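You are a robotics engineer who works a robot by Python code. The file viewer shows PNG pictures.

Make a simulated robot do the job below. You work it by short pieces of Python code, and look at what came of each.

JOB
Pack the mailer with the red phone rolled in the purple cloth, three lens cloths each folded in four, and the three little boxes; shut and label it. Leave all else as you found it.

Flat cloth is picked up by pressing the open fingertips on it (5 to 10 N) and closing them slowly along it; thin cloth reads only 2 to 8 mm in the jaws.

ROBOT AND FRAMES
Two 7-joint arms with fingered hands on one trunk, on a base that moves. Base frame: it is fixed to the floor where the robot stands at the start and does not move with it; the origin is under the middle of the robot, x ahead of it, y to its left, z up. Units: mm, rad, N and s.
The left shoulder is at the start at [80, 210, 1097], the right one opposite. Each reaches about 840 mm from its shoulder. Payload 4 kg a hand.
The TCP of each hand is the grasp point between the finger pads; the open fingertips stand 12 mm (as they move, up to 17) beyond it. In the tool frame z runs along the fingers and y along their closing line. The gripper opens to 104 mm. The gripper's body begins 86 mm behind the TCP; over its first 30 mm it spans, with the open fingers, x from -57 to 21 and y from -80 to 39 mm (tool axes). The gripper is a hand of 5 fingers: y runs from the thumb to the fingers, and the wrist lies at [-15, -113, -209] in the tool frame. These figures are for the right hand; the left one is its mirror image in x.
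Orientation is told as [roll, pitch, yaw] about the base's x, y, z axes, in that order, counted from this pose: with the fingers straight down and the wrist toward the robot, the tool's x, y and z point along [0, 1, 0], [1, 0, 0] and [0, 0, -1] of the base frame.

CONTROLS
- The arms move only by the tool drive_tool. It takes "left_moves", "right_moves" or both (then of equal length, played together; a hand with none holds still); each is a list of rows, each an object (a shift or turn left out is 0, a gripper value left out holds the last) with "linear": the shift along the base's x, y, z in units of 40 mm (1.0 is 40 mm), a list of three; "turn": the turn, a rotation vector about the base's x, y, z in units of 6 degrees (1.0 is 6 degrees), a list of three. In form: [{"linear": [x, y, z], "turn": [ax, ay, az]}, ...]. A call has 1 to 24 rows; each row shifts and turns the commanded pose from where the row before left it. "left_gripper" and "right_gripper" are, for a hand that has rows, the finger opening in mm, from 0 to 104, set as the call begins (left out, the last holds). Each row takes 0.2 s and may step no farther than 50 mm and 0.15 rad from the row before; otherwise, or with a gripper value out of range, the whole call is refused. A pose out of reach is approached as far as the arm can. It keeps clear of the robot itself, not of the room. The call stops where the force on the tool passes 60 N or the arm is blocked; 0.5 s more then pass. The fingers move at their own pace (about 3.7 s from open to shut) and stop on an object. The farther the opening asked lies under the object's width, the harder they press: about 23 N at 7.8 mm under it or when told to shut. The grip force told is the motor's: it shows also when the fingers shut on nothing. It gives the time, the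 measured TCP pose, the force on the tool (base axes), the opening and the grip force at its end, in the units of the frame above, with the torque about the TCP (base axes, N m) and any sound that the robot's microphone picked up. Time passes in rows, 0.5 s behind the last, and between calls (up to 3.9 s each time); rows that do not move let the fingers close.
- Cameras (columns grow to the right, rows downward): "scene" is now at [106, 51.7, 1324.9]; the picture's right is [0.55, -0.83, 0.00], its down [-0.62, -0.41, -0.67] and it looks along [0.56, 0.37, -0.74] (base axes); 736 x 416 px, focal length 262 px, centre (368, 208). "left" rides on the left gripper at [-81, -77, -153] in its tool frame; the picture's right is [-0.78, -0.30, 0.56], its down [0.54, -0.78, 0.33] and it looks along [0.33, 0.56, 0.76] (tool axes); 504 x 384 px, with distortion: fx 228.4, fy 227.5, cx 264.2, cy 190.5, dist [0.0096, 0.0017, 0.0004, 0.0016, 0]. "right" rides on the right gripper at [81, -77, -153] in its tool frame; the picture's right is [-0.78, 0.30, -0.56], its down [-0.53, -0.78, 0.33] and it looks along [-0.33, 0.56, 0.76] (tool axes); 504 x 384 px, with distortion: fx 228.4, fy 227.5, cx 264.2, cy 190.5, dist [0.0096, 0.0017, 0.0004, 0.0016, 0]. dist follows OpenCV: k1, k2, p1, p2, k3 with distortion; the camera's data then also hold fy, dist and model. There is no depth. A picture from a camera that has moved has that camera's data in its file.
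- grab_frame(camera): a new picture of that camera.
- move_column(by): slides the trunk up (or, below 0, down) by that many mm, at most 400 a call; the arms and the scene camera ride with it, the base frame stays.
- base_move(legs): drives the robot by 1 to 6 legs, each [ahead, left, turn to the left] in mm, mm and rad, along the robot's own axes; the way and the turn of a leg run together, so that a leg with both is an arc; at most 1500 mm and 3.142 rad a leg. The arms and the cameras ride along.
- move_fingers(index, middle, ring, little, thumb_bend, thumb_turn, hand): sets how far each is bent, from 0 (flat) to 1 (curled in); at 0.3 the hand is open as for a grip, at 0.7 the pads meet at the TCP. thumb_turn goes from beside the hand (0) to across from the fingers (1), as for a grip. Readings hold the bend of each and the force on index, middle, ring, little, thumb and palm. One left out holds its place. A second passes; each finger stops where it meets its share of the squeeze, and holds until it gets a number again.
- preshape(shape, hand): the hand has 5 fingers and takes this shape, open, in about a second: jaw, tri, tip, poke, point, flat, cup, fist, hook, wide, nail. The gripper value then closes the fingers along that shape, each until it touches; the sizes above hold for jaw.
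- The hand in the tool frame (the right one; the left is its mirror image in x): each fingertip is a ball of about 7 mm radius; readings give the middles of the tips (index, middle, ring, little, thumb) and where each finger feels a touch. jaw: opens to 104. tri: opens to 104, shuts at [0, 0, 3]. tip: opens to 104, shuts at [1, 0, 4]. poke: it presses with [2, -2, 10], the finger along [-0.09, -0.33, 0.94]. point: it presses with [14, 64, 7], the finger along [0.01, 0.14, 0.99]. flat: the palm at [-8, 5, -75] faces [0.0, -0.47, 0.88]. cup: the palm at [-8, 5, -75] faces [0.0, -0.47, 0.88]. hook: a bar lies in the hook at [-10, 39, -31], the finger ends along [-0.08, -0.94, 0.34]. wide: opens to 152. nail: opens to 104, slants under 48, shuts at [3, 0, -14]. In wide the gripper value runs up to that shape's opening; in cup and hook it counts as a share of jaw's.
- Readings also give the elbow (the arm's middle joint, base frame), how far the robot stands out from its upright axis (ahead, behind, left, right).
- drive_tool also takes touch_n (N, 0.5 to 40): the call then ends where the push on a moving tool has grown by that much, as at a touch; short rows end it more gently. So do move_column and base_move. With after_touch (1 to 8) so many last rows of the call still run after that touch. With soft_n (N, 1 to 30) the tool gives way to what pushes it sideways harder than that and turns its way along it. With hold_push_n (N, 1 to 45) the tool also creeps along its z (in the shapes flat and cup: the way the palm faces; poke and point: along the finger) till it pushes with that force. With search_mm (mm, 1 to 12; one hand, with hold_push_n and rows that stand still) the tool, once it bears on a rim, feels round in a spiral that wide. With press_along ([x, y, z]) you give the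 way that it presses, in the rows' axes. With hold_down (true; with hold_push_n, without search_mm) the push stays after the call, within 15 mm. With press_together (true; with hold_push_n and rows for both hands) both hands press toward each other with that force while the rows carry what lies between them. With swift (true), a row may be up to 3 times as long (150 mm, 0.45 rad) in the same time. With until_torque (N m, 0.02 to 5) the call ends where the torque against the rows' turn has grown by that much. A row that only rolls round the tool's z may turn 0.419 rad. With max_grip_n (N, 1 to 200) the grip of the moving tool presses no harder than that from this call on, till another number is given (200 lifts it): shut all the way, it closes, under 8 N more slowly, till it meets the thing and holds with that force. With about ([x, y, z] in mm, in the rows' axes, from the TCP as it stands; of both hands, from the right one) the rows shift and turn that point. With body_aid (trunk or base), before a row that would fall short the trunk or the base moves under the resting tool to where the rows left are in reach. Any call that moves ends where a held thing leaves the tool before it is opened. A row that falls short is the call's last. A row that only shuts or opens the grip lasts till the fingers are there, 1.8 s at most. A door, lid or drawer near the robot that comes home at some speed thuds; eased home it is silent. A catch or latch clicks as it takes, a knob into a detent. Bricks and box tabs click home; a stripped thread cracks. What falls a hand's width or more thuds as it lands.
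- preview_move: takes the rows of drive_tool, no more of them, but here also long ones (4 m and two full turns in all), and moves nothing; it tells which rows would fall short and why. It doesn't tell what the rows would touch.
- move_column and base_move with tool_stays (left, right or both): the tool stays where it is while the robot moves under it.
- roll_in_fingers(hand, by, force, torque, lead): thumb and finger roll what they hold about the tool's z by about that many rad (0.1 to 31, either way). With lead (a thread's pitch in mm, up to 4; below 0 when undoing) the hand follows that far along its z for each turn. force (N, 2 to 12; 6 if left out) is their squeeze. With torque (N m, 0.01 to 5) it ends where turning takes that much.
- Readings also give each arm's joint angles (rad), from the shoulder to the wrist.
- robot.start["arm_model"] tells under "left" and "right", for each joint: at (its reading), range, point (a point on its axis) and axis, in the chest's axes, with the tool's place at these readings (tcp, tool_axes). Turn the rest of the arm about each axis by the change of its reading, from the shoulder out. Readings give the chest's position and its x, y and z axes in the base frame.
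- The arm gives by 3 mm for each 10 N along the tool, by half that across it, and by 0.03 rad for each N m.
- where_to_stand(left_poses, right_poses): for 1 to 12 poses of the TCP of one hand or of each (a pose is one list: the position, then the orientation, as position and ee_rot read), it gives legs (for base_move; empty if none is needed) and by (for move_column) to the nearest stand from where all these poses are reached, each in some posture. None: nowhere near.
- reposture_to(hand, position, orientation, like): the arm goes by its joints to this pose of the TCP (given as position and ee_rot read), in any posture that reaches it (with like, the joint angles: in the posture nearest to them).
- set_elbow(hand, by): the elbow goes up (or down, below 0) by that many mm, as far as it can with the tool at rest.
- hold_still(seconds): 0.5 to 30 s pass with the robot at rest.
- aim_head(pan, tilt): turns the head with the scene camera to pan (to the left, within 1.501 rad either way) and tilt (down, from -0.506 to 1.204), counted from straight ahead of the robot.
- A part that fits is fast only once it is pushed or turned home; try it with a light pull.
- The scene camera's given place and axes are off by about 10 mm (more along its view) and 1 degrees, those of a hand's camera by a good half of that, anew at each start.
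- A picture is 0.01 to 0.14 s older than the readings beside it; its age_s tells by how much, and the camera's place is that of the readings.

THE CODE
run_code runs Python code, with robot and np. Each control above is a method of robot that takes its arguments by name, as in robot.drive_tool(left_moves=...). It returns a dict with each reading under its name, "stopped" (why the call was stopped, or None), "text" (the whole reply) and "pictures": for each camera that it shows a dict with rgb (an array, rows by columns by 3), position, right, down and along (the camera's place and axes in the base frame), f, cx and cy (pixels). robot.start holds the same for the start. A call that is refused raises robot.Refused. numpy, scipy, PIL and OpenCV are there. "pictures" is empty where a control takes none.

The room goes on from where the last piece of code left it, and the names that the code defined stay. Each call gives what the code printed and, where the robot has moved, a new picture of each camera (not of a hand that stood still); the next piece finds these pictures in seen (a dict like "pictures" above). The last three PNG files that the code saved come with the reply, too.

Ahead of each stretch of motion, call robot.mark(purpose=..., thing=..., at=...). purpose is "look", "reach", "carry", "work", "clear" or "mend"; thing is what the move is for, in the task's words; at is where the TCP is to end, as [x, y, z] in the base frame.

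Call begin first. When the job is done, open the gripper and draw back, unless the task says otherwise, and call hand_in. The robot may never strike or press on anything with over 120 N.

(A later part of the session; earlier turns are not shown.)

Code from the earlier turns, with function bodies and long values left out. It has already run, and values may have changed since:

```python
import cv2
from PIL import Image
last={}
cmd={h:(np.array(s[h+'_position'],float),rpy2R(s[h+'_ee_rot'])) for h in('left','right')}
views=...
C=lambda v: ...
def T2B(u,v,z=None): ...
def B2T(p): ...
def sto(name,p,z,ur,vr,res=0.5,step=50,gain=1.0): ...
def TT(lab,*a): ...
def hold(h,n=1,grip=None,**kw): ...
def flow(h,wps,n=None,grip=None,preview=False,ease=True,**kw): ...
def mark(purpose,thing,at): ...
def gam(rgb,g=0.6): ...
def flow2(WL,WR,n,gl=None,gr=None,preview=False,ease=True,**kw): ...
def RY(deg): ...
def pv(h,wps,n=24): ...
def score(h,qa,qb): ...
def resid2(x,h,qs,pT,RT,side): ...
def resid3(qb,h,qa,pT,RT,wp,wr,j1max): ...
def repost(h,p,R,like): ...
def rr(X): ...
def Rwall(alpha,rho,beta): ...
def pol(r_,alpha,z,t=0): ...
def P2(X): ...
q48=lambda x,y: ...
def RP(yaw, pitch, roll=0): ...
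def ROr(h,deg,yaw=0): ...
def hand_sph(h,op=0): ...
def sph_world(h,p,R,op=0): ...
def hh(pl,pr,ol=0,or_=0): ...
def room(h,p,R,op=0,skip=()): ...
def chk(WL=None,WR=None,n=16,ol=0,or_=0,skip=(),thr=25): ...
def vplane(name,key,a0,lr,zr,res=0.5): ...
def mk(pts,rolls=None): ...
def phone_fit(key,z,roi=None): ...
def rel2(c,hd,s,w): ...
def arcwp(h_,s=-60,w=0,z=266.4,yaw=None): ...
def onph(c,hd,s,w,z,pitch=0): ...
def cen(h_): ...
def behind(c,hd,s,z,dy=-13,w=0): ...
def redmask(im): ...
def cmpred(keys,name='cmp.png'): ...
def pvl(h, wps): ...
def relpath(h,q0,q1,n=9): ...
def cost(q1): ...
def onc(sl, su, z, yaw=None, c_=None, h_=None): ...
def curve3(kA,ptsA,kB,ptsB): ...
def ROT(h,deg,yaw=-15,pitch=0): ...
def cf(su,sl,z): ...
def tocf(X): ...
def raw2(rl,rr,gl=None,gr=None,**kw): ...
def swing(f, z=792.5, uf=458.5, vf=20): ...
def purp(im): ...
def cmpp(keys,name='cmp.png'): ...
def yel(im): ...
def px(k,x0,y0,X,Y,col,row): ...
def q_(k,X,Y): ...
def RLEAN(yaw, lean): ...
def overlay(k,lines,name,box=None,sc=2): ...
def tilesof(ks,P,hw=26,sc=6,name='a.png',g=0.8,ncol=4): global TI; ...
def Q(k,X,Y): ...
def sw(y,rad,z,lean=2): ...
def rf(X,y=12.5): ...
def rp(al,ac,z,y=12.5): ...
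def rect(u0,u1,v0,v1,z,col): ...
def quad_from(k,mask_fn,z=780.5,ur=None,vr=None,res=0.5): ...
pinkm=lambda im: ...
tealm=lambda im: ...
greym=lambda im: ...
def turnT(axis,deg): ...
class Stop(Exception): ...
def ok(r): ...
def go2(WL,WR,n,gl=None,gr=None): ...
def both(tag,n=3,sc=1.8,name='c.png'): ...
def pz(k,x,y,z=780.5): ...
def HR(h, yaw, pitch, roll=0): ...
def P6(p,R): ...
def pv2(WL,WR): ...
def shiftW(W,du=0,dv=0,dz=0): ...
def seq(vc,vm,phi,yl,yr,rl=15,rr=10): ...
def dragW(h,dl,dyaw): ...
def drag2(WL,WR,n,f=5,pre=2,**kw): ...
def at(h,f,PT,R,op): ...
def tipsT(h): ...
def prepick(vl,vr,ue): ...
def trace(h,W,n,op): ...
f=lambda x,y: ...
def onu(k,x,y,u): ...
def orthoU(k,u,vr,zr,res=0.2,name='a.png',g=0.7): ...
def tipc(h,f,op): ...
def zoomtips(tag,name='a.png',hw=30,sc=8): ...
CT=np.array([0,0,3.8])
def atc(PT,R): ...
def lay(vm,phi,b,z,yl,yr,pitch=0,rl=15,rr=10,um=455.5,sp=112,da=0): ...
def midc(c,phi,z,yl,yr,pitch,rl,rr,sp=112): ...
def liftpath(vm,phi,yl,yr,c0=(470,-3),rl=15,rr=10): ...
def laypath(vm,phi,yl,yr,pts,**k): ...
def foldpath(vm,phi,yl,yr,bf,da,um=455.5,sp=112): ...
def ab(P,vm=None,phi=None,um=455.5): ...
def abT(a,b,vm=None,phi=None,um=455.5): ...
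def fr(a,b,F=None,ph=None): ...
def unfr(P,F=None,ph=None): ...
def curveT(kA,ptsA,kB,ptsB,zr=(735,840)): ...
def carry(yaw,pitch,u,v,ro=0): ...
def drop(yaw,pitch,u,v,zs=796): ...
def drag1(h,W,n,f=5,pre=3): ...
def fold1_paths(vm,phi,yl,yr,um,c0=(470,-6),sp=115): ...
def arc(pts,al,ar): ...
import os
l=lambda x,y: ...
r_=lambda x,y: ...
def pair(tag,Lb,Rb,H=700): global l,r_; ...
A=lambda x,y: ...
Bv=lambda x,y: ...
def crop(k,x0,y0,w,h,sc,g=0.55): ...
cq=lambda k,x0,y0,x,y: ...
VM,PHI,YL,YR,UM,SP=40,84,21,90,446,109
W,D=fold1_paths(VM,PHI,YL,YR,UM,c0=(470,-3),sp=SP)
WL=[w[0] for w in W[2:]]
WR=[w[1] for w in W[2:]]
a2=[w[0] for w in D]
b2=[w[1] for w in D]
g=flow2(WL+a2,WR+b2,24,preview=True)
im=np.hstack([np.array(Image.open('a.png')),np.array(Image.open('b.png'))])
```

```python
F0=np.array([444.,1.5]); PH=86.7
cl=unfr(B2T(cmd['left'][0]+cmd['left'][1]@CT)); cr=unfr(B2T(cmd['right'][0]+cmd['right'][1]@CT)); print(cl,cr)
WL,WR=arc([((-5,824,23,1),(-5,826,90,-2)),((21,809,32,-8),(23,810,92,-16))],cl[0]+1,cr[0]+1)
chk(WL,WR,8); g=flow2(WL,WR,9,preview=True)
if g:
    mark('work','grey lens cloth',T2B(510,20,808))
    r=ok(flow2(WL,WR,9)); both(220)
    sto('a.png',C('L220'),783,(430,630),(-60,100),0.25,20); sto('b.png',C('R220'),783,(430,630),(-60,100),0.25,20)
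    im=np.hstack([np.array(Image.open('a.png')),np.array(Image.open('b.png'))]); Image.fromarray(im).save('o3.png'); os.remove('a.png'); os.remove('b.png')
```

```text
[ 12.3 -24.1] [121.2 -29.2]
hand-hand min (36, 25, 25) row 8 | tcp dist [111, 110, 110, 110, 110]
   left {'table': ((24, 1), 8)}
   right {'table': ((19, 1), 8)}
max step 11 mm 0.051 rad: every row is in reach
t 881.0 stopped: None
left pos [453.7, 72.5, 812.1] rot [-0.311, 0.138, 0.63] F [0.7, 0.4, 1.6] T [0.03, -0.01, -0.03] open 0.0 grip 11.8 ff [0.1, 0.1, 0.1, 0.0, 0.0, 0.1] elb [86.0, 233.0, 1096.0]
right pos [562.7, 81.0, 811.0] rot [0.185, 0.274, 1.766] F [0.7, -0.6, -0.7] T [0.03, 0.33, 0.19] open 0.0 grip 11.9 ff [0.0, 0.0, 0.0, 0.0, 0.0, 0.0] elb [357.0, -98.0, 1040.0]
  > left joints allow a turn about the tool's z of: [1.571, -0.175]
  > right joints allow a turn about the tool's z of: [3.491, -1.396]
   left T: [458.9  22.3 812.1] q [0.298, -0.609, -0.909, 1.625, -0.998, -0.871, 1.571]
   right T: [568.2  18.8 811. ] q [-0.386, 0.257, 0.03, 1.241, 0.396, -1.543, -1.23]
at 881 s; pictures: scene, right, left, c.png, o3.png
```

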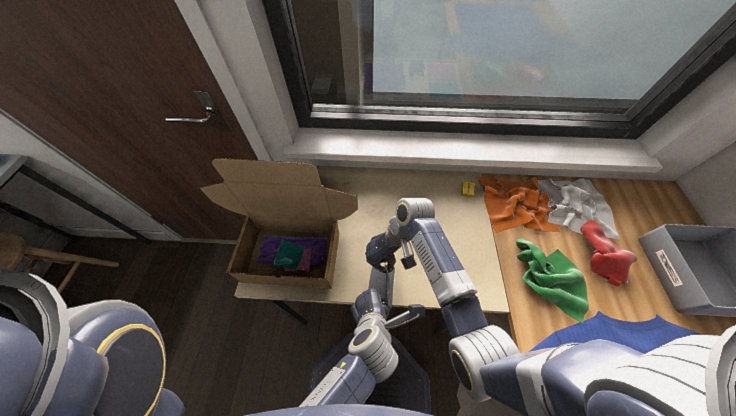

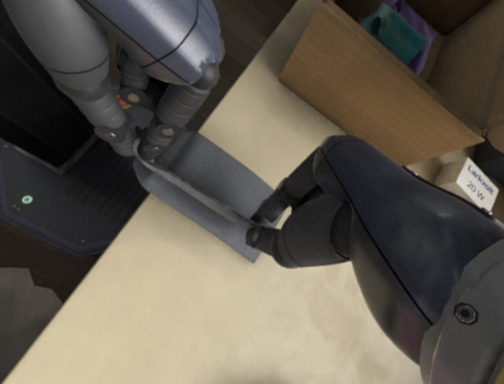

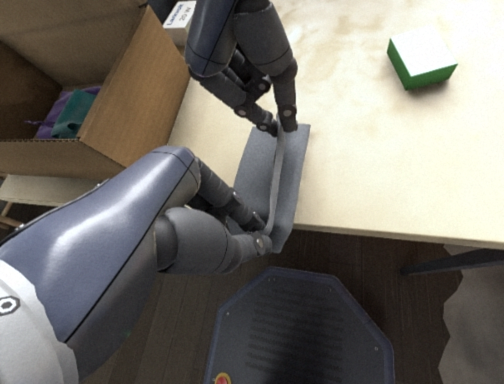

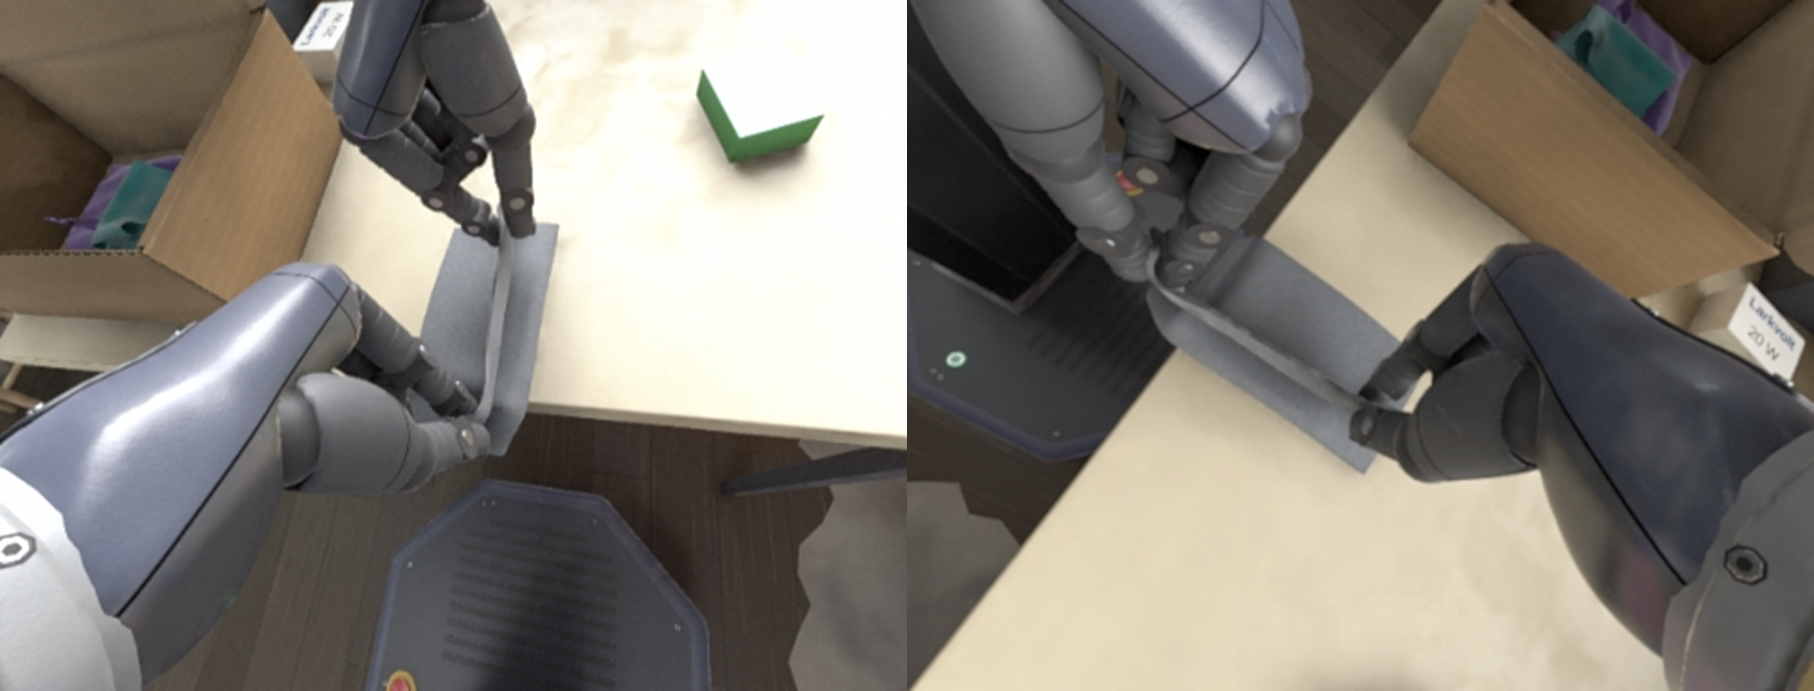

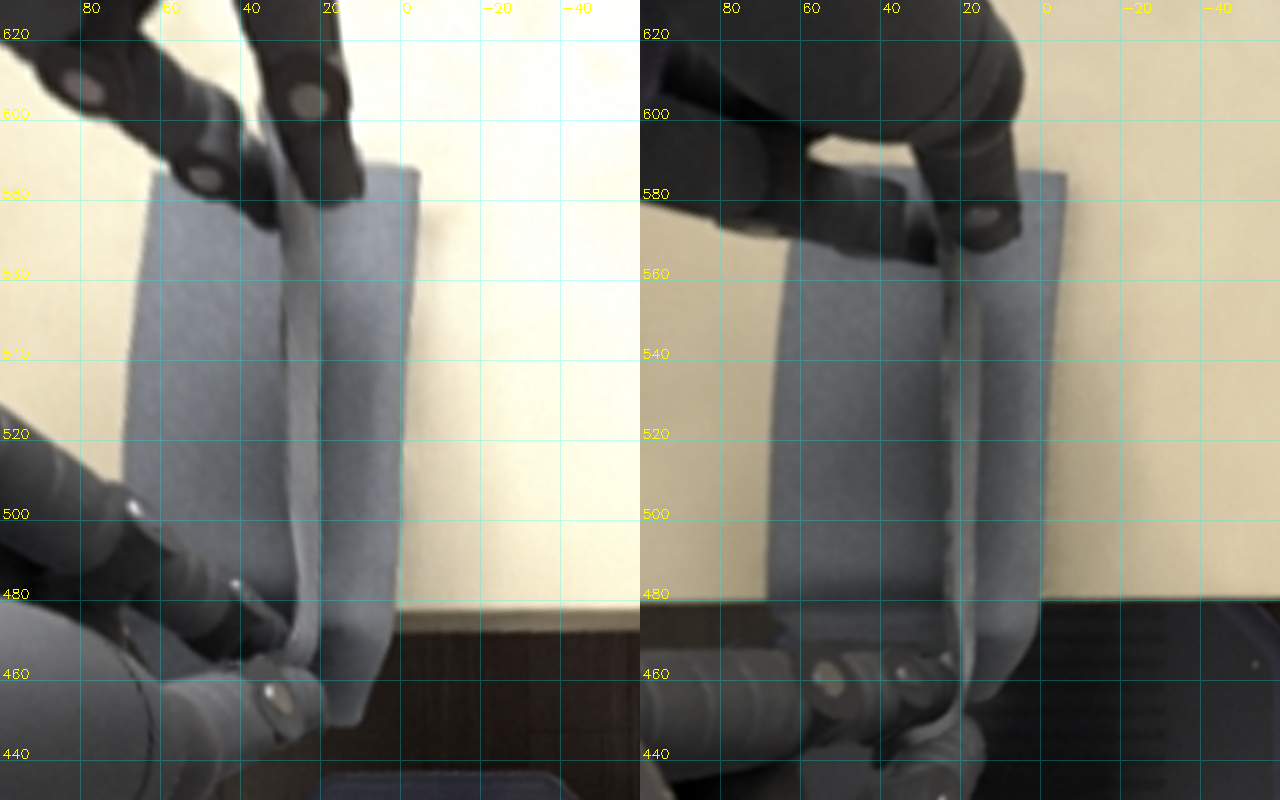

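```python
both(221,n=6,name='b.png'); os.remove('b.png')
Image.fromarray(pair(221,(220,105,325,265),(120,115,290,275),H=880)).save('z.png')
```

```text
at 881 s; pictures: z.png
```

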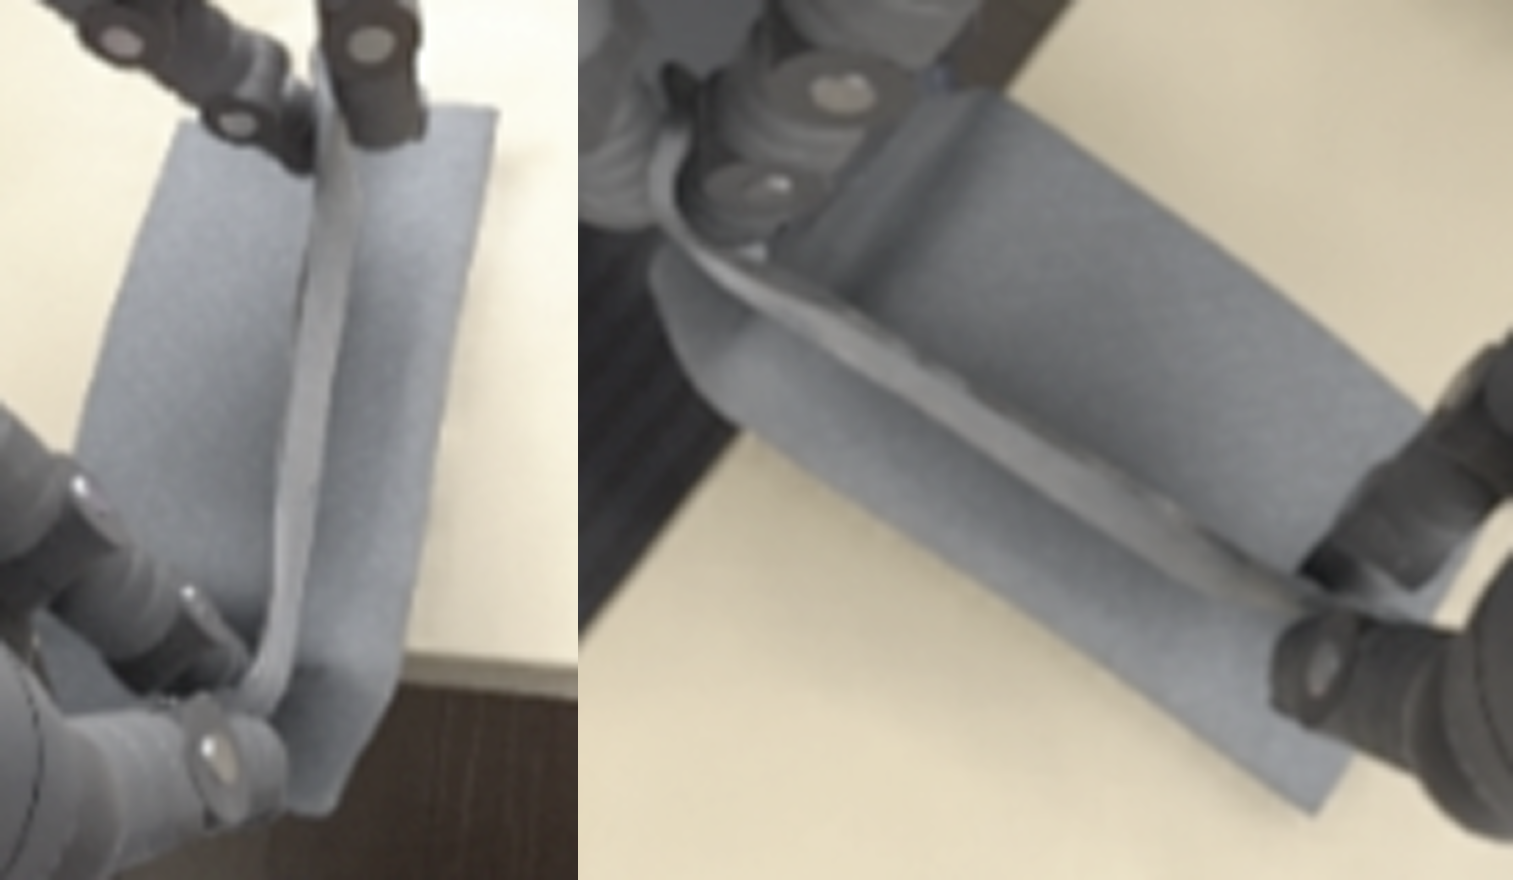

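```python
pl,Rl_=cmd['left']; pr,Rr_=cmd['right']
WL=[(pl+T2B(0,5,-1),Rl_),(pl+T2B(1,30,-3),Rl_),(pl+T2B(2,50,8),Rl_)]
WR=[(pr+T2B(0,5,-1),Rr_),(pr+T2B(2,32,-4),Rr_),(pr+T2B(3,54,9),Rr_)]
chk(WL,WR,9,24,20); g=flow2(WL,WR,9,preview=True)
if g:
    mark('clear','grey lens cloth',WR[-1][0])
    r=ok(flow2(WL,WR,9,gl=24,gr=20)); both(222)
    sto('a.png',C('L222'),783,(430,630),(-60,100),0.25,20); sto('b.png',C('R222'),783,(430,630),(-60,100),0.25,20)
    im=np.hstack([np.array(Image.open('a.png')),np.array(Image.open('b.png'))]); Image.fromarray(im).save('o3.png'); os.remove('a.png'); os.remove('b.png')
```

```text
hand-hand min (36, 25, 25) row 0 | tcp dist [110, 110, 110, 111, 111]
   left {'table': ((14, 1), 4)}
   right {'table': ((12, 1), 4)}
max step 8 mm 0.000 rad: every row is in reach
t 883.2 stopped: None
left pos [450.1, 123.1, 820.3] rot [-0.312, 0.136, 0.628] F [0.3, -0.5, 0.9] T [0.05, -0.17, 0.01] open 24.4 grip 0.0 ff [0.0, 0.1, 0.0, 0.1, 0.0, 0.0] elb [66.0, 249.0, 1108.0]
right pos [559.4, 135.9, 820.6] rot [0.185, 0.274, 1.765] F [-1.6, -0.6, -1.0] T [0.08, -0.13, 0.05] open 19.5 grip 0.2 ff [0.0, 0.0, 0.1, 0.0, 0.1, 0.0] elb [375.0, -80.0, 1046.0]
  > left joints allow a turn about the tool's z of: [1.745, -0.349]
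  > right joints allow a turn about the tool's z of: [3.142, -1.047]
   left T: [460.9  73.  820.3] q [0.164, -0.663, -0.677, 1.761, -0.867, -0.794, 1.426]
   right T: [570.9  73.7 820.6] q [-0.483, 0.344, -0.016, 1.166, 0.412, -1.499, -1.098]
at 883 s; pictures: scene, right, left, c.png, o3.png
```

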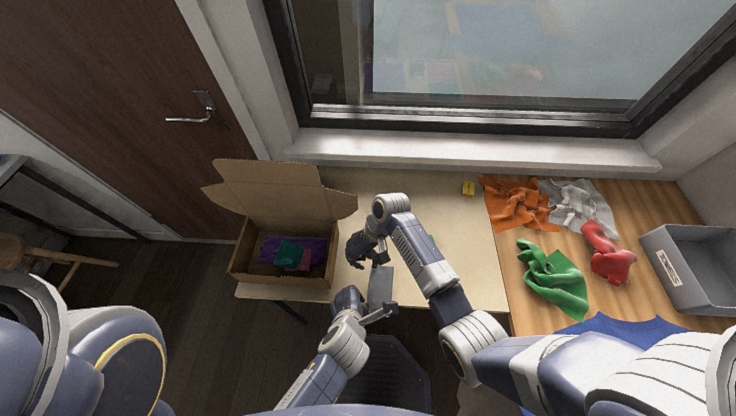

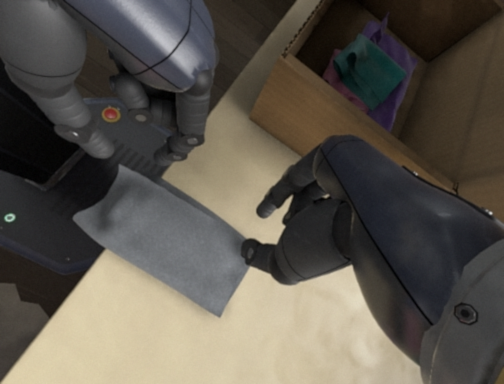

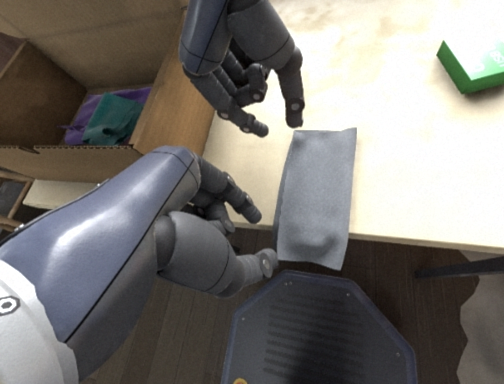

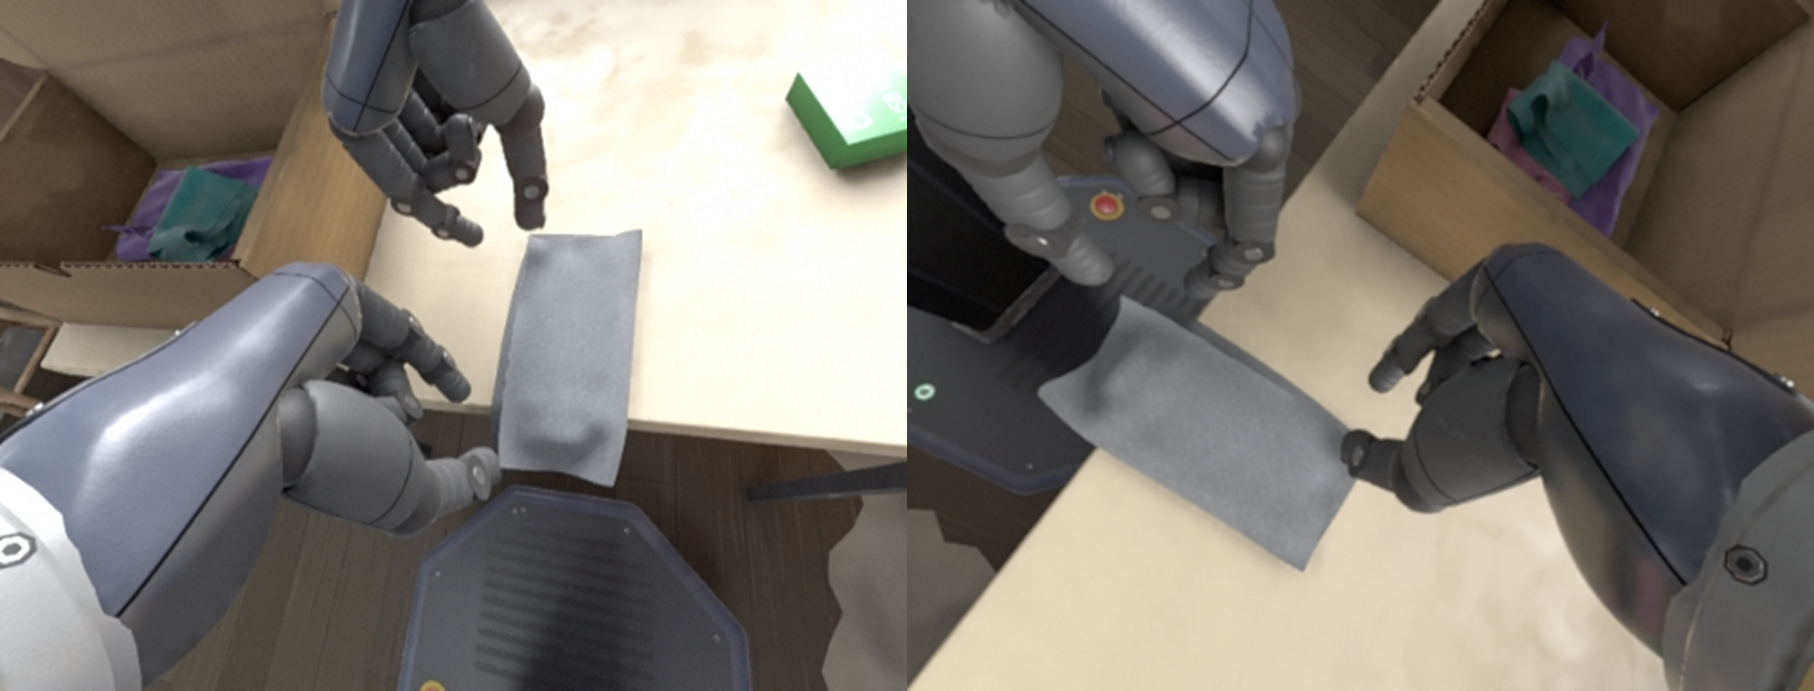

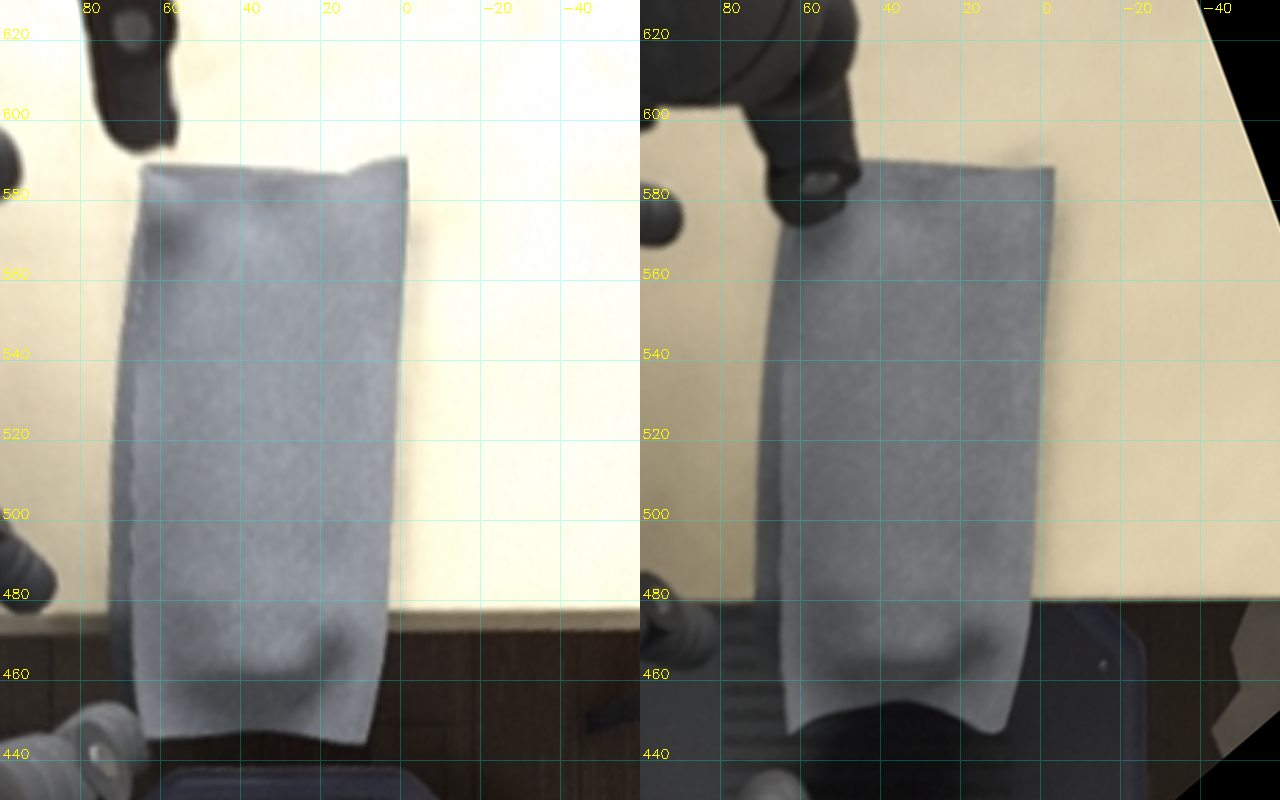

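```python
Rl=HR('left',2,42); Rp=HR('right',36,-5,34); vS=33
WL=[at('left','thumb',(430,56,815),HR('left',24,6,13),32),at('left','thumb',(418,42,795),HR('left',10,28,5),42),at('left','thumb',(424,vS,765),Rl,46)]
WR=[(T2B(572,45,832),HR('right',80,-13,13)),(T2B(545,-20,830),HR('right',55,-8,22)),at('right','index',(500,-28,806),Rp,30)]
chk(WL,WR,14,40,26); g=flow2(WL,WR,13,preview=True)
if g:
    mark('reach','grey lens cloth',WL[-1][0])
    r=ok(flow2(WL,WR,13,gl=46,gr=30)); both(223,n=5); print([tipsT(h) for h in cmd])
    Image.fromarray(pair(223,(215,175,325,285),(130,120,310,250),H=750)).save('z.png')
```

```text
hand-hand min (37, 25, 25) row 0 | tcp dist [111, 118, 125, 128, 128, 120, 103, 91]
   left {'table': ((18, 0), 14)}
   right {'table': ((6, 2), 14)}
max step 18 mm 0.098 rad: every row is in reach
t 886.2 stopped: None
left pos [438.5, 82.6, 787.8] rot [0.0, -0.731, 0.148] F [0.3, -0.6, -0.1] T [0.11, -0.19, 0.08] open 45.1 grip 0.1 ff [0.0, 0.0, 0.1, 0.0, 0.0, 0.0] elb [136.0, 282.0, 1061.0]
right pos [486.4, 9.8, 808.9] rot [0.597, 0.073, 0.789] F [-0.7, -0.5, 0.8] T [-0.23, 0.05, -0.04] open 28.6 grip 0.1 ff [0.0, 0.0, 0.0, 0.1, 0.0, 0.0] elb [214.0, -146.0, 1050.0]
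  > left joints allow a turn about the tool's z of: [2.094, -0.349]
  > right joints allow a turn about the tool's z of: [2.269, -2.618]
   left T: [444.9  34.  787.8] q [0.112, -0.394, -1.159, 0.913, -2.039, -1.325, 2.307]
   right T: [484.5 -43.6 808.9] q [-0.15, -0.257, 0.283, 1.522, 0.897, -1.318, -0.831]
[(array([470. ,  34.4, 805.6]), array([423.9,  32.4, 765.2])), (array([500.2, -29.2, 804.4]), array([465.6, -56.9, 808.8]))]
at 886 s; pictures: scene, right, left, c.png, z.png
```

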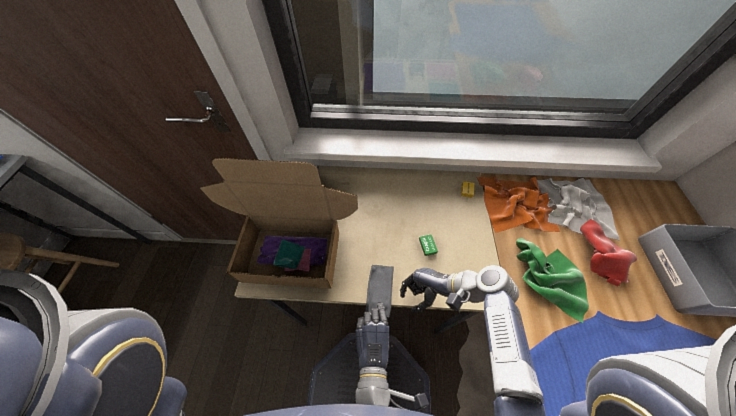

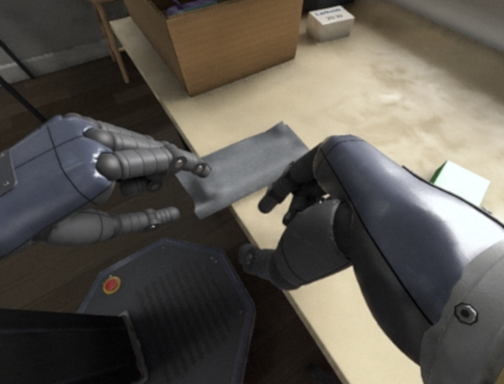

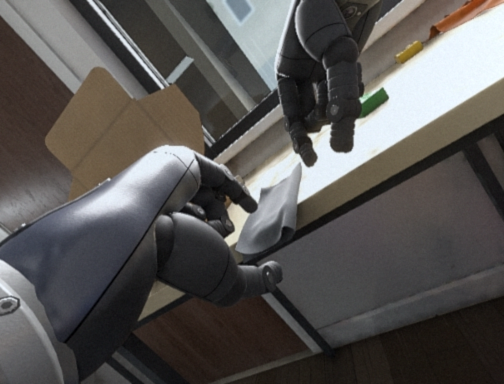

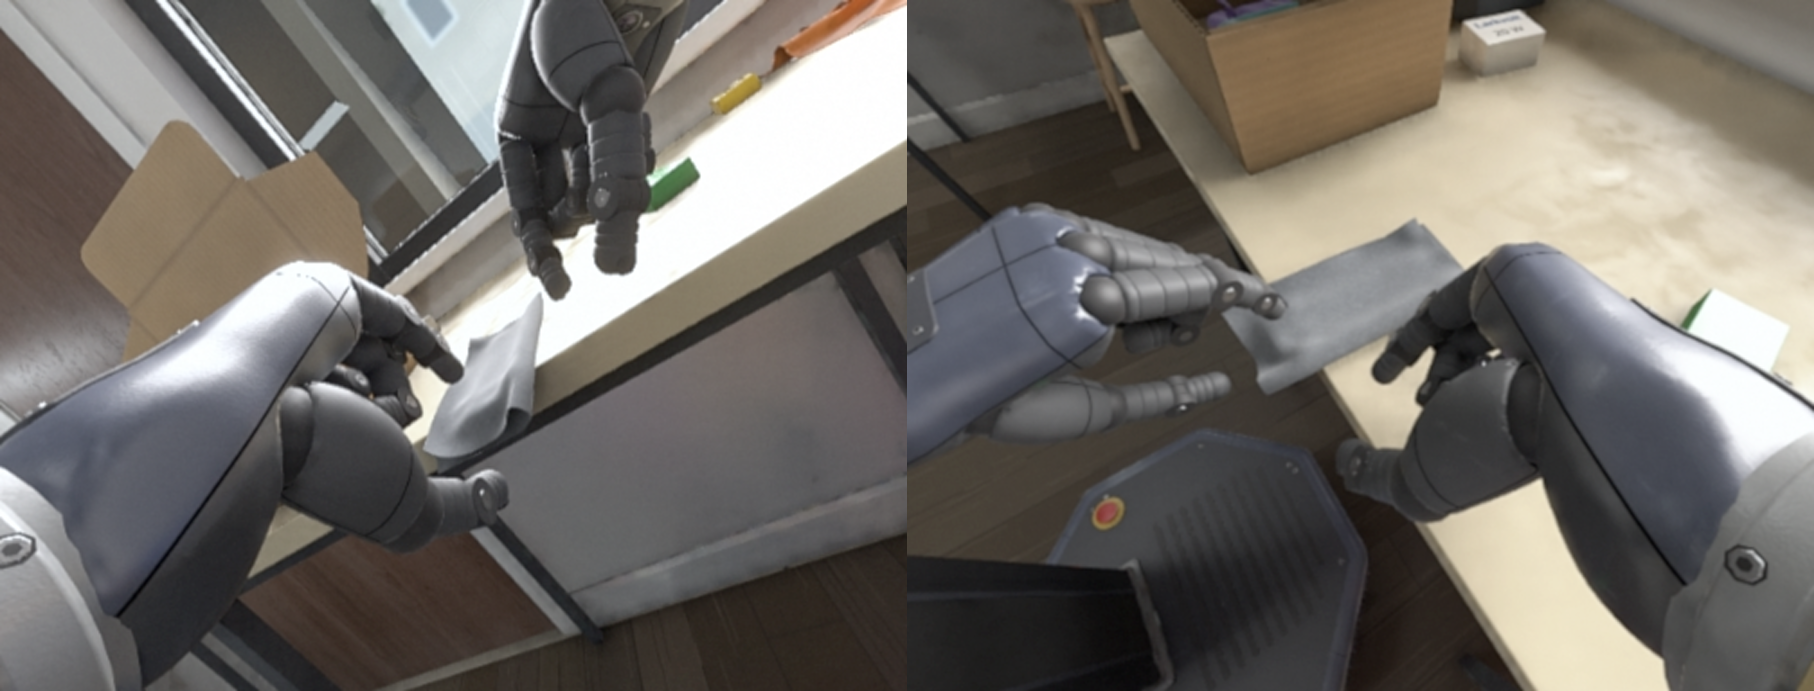

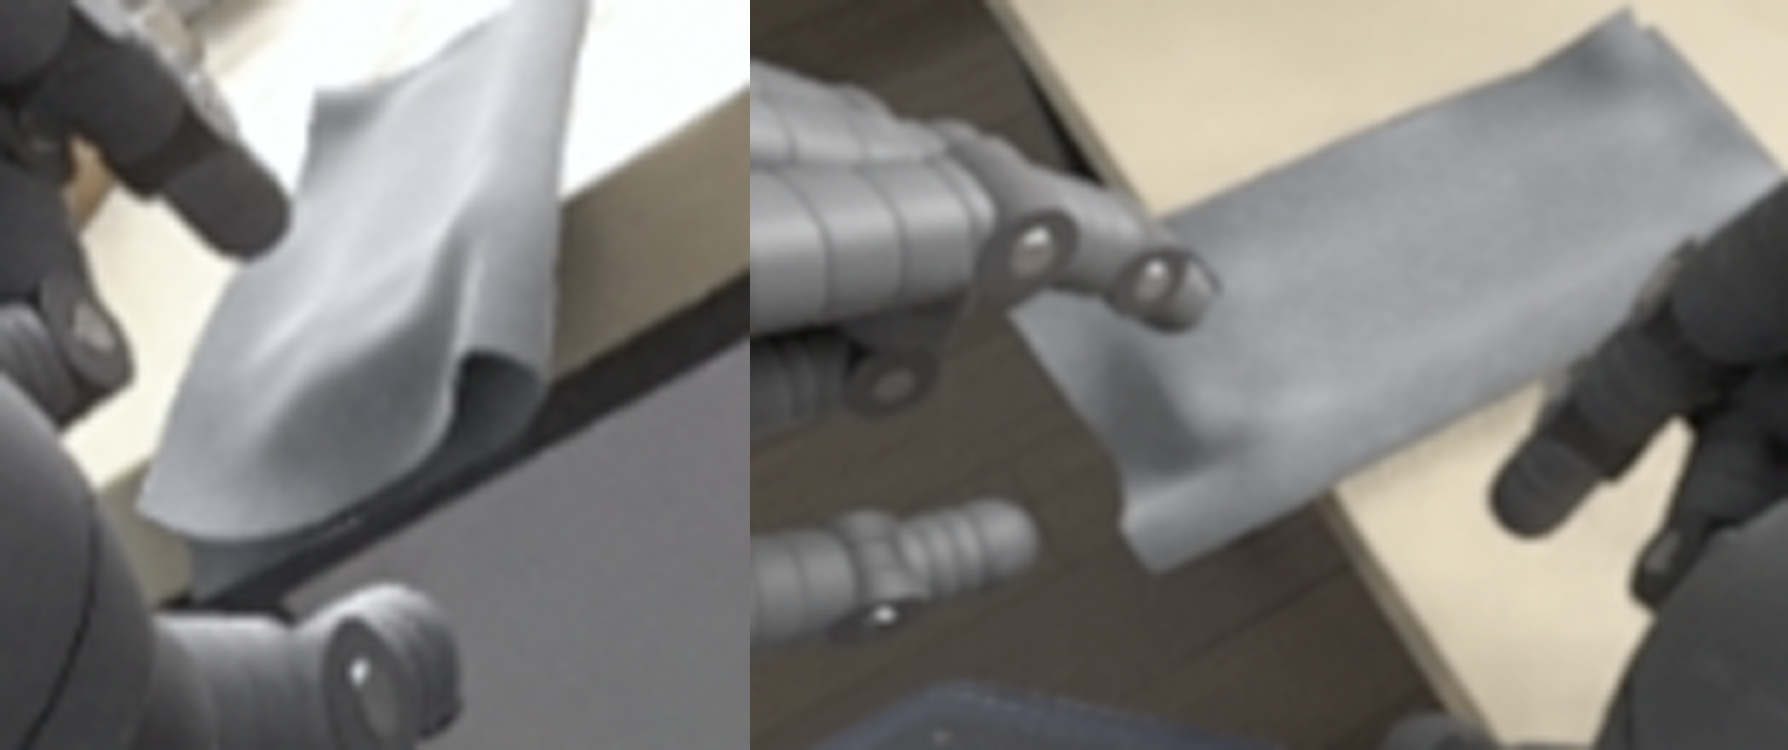

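```python
TT('top corner',('L223',*l(137,512)),('R223',*r_(1010,315)))
TT('crease',('L223',*l(545,385)),('R223',*r_(1155,575)))
for x,y in ((195,600),(350,528),(470,465)):
    print([onu('L223',*l(x,y),u).tolist() for u in (452,458,464)])
```

```text
top corner [446.4  63.2 785.9] [1.5, 1.5]
crease [446.7   8.6 773.6] [1.2, 1.2]
[[452.0, 71.5, 769.2], [458.0, 76.2, 766.2], [464.0, 80.9, 763.2]]
[[452.0, 45.7, 767.4], [458.0, 49.5, 764.4], [464.0, 53.2, 761.3]]
[[452.0, 26.6, 767.0], [458.0, 29.6, 764.0], [464.0, 32.6, 760.9]]
at 886 s; pictures: none, as the robot has not moved
```

```python
vS=35; op=50
WL2=[at('left','thumb',P,Rl,op) for P in [(436,vS,755),(452,vS,751.5),(467,vS,752),(468.5,vS,761),(467,vS,776.5)]]
chk(WL2,None,12,op,30); g=flow('left',WL2,11,preview=True)
if g:
    mark('reach','grey lens cloth',WL2[-1][0])
    r=ok(flow('left',WL2,11,grip=op)); print(tipsT('left'))
    both(224); Image.fromarray(pair(224,(215,175,325,285),(130,120,310,250),H=750)).save('z.png')
    sto('o.png',C('R224'),782,(420,620),(-50,110),res=0.25,step=20)
```

```text
hand-hand min (33, 6, 6) row 8 | tcp dist [91, 91, 89, 88, 87, 83, 81]
   left {'table': ((2, 4), 9)}
   right {'table': ((6, 2), 0)}
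11 rows, max step 9 mm 0.000 rad: every row is in reach
t 888.7 stopped: None
left pos [482.7, 89.1, 800.5] rot [-0.002, -0.728, 0.148] F [-1.1, -0.7, -1.1] T [0.06, -0.53, 0.21] open 49.0 grip 0.1 ff [0.0, 0.0, 0.0, 0.0, 0.0, 0.0] elb [143.0, 286.0, 1058.0]
  > left joints allow a turn about the tool's z of: [1.92, -0.698]
   T: [489.6  35.6 800.5] q [0.082, -0.361, -1.063, 1.023, -2.026, -1.204, 2.236]
(array([515.9,  36.3, 818.5]), array([466.4,  34.6, 776. ]))
at 889 s; pictures: scene, left, c.png, z.png, o.png
```

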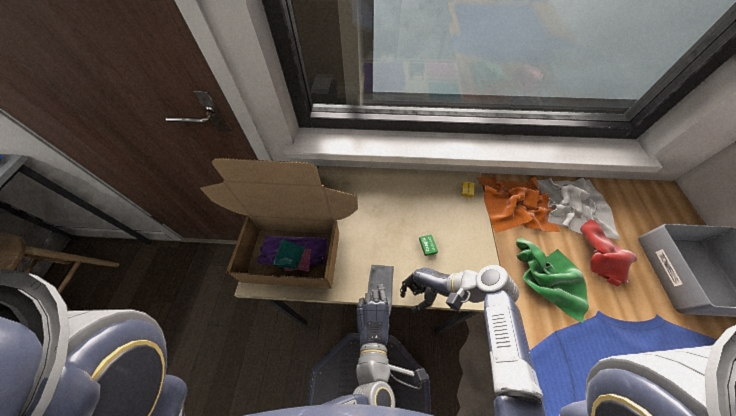

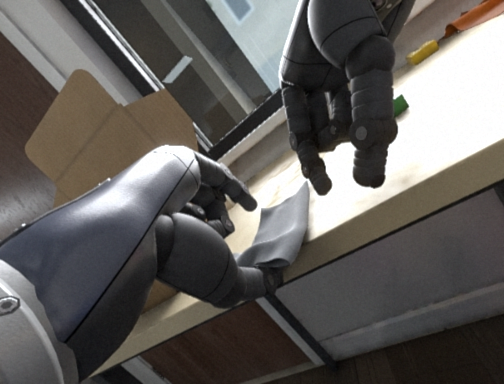

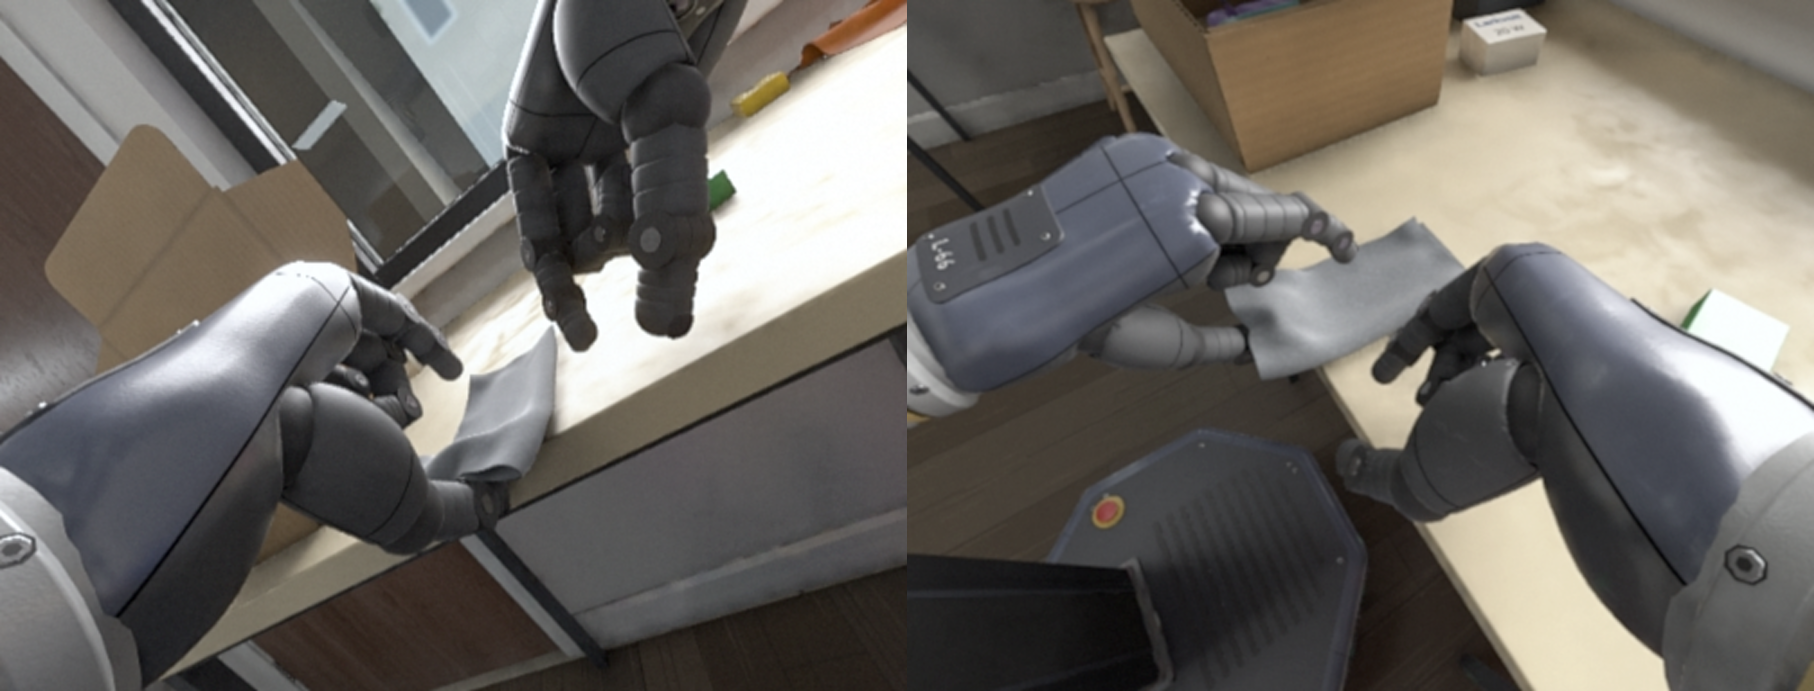

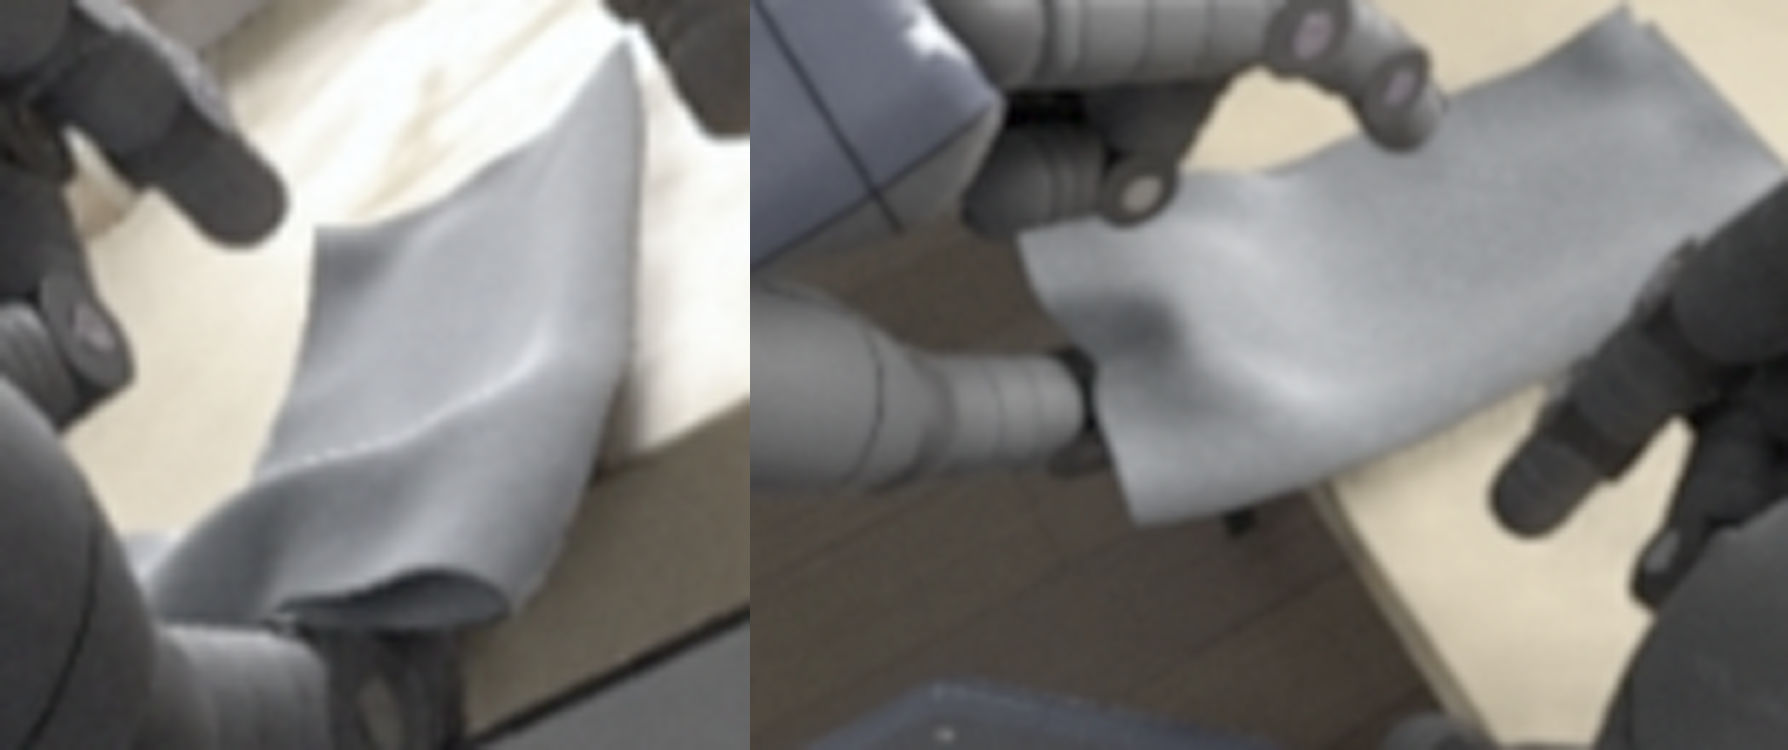

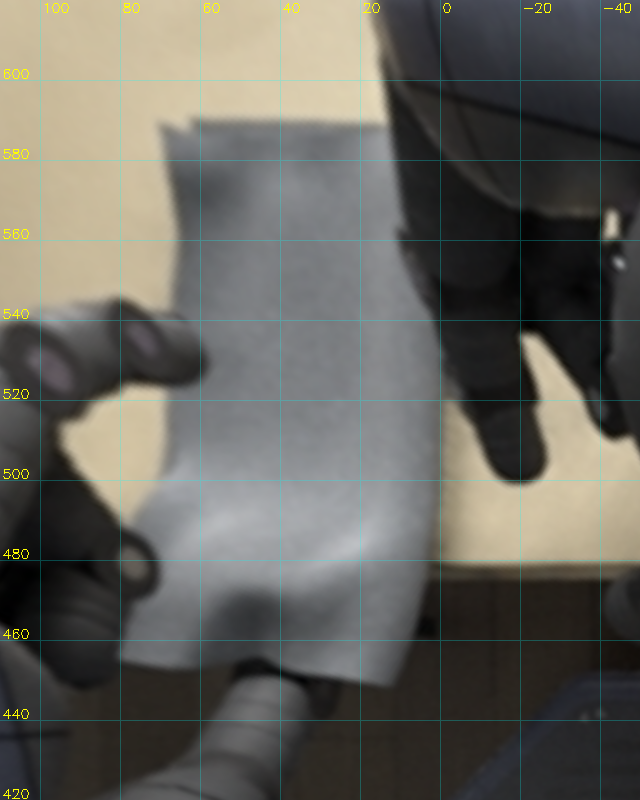

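```python
W=[at('left','thumb',(468,vS,778.5),Rl,37.5),at('left','thumb',(468,vS,779),Rl,25),at('left','thumb',(468,vS,779),Rl,12.5),at('left','thumb',(468,vS,779),Rl,0)]
r=ok(flow('left',W,11,grip=0,ease=False,max_grip_n=12))
if r['left_grip_force']<6: r=ok(hold('left',2))
print(tipsT('left')); both(225,name='b.png')
if r['left_grip_force']>6:
    W=[atc((455,vS,789),Rl),atc((424,vS,795),HR('left',2,38))]
    mark('work','grey lens cloth',W[-1][0])
    r=ok(flow('left',W,7))
    both(226); sto('o.png',C('R226'),782,(400,600),(-50,110),res=0.25,step=20)
```

```text
t 891.4 stopped: None
left pos [465.5, 87.0, 787.4] rot [-0.002, -0.731, 0.15] F [0.3, 0.9, 3.1] T [0.02, -0.21, -0.04] open 0.0 grip 10.8 ff [0.1, 0.0, 0.1, 0.1, 0.1, 0.0] elb [146.0, 282.0, 1056.0]
  > left joints allow a turn about the tool's z of: [1.92, -0.698]
   T: [472.2  35.4 787.4] q [0.122, -0.356, -1.138, 0.934, -2.028, -1.267, 2.293]
(array([479.8,  33.1, 787.4]), array([468. ,  35.3, 779.1]))
t 893.8 stopped: None
left pos [415.3, 81.0, 796.9] rot [0.0, -0.658, 0.147] F [0.3, 0.1, -1.5] T [-0.04, -0.3, -0.16] open 0.0 grip 11.8 ff [0.1, 0.0, 0.0, 0.1, 0.0, 0.0] elb [111.0, 289.0, 1074.0]
  > left joints allow a turn about the tool's z of: [1.92, 0.0]
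   T: [421.7  34.9 796.9] q [0.019, -0.48, -1.054, 1.04, -2.028, -1.265, 2.234]
at 894 s; pictures: scene, left, b.png, c.png, o.png
```

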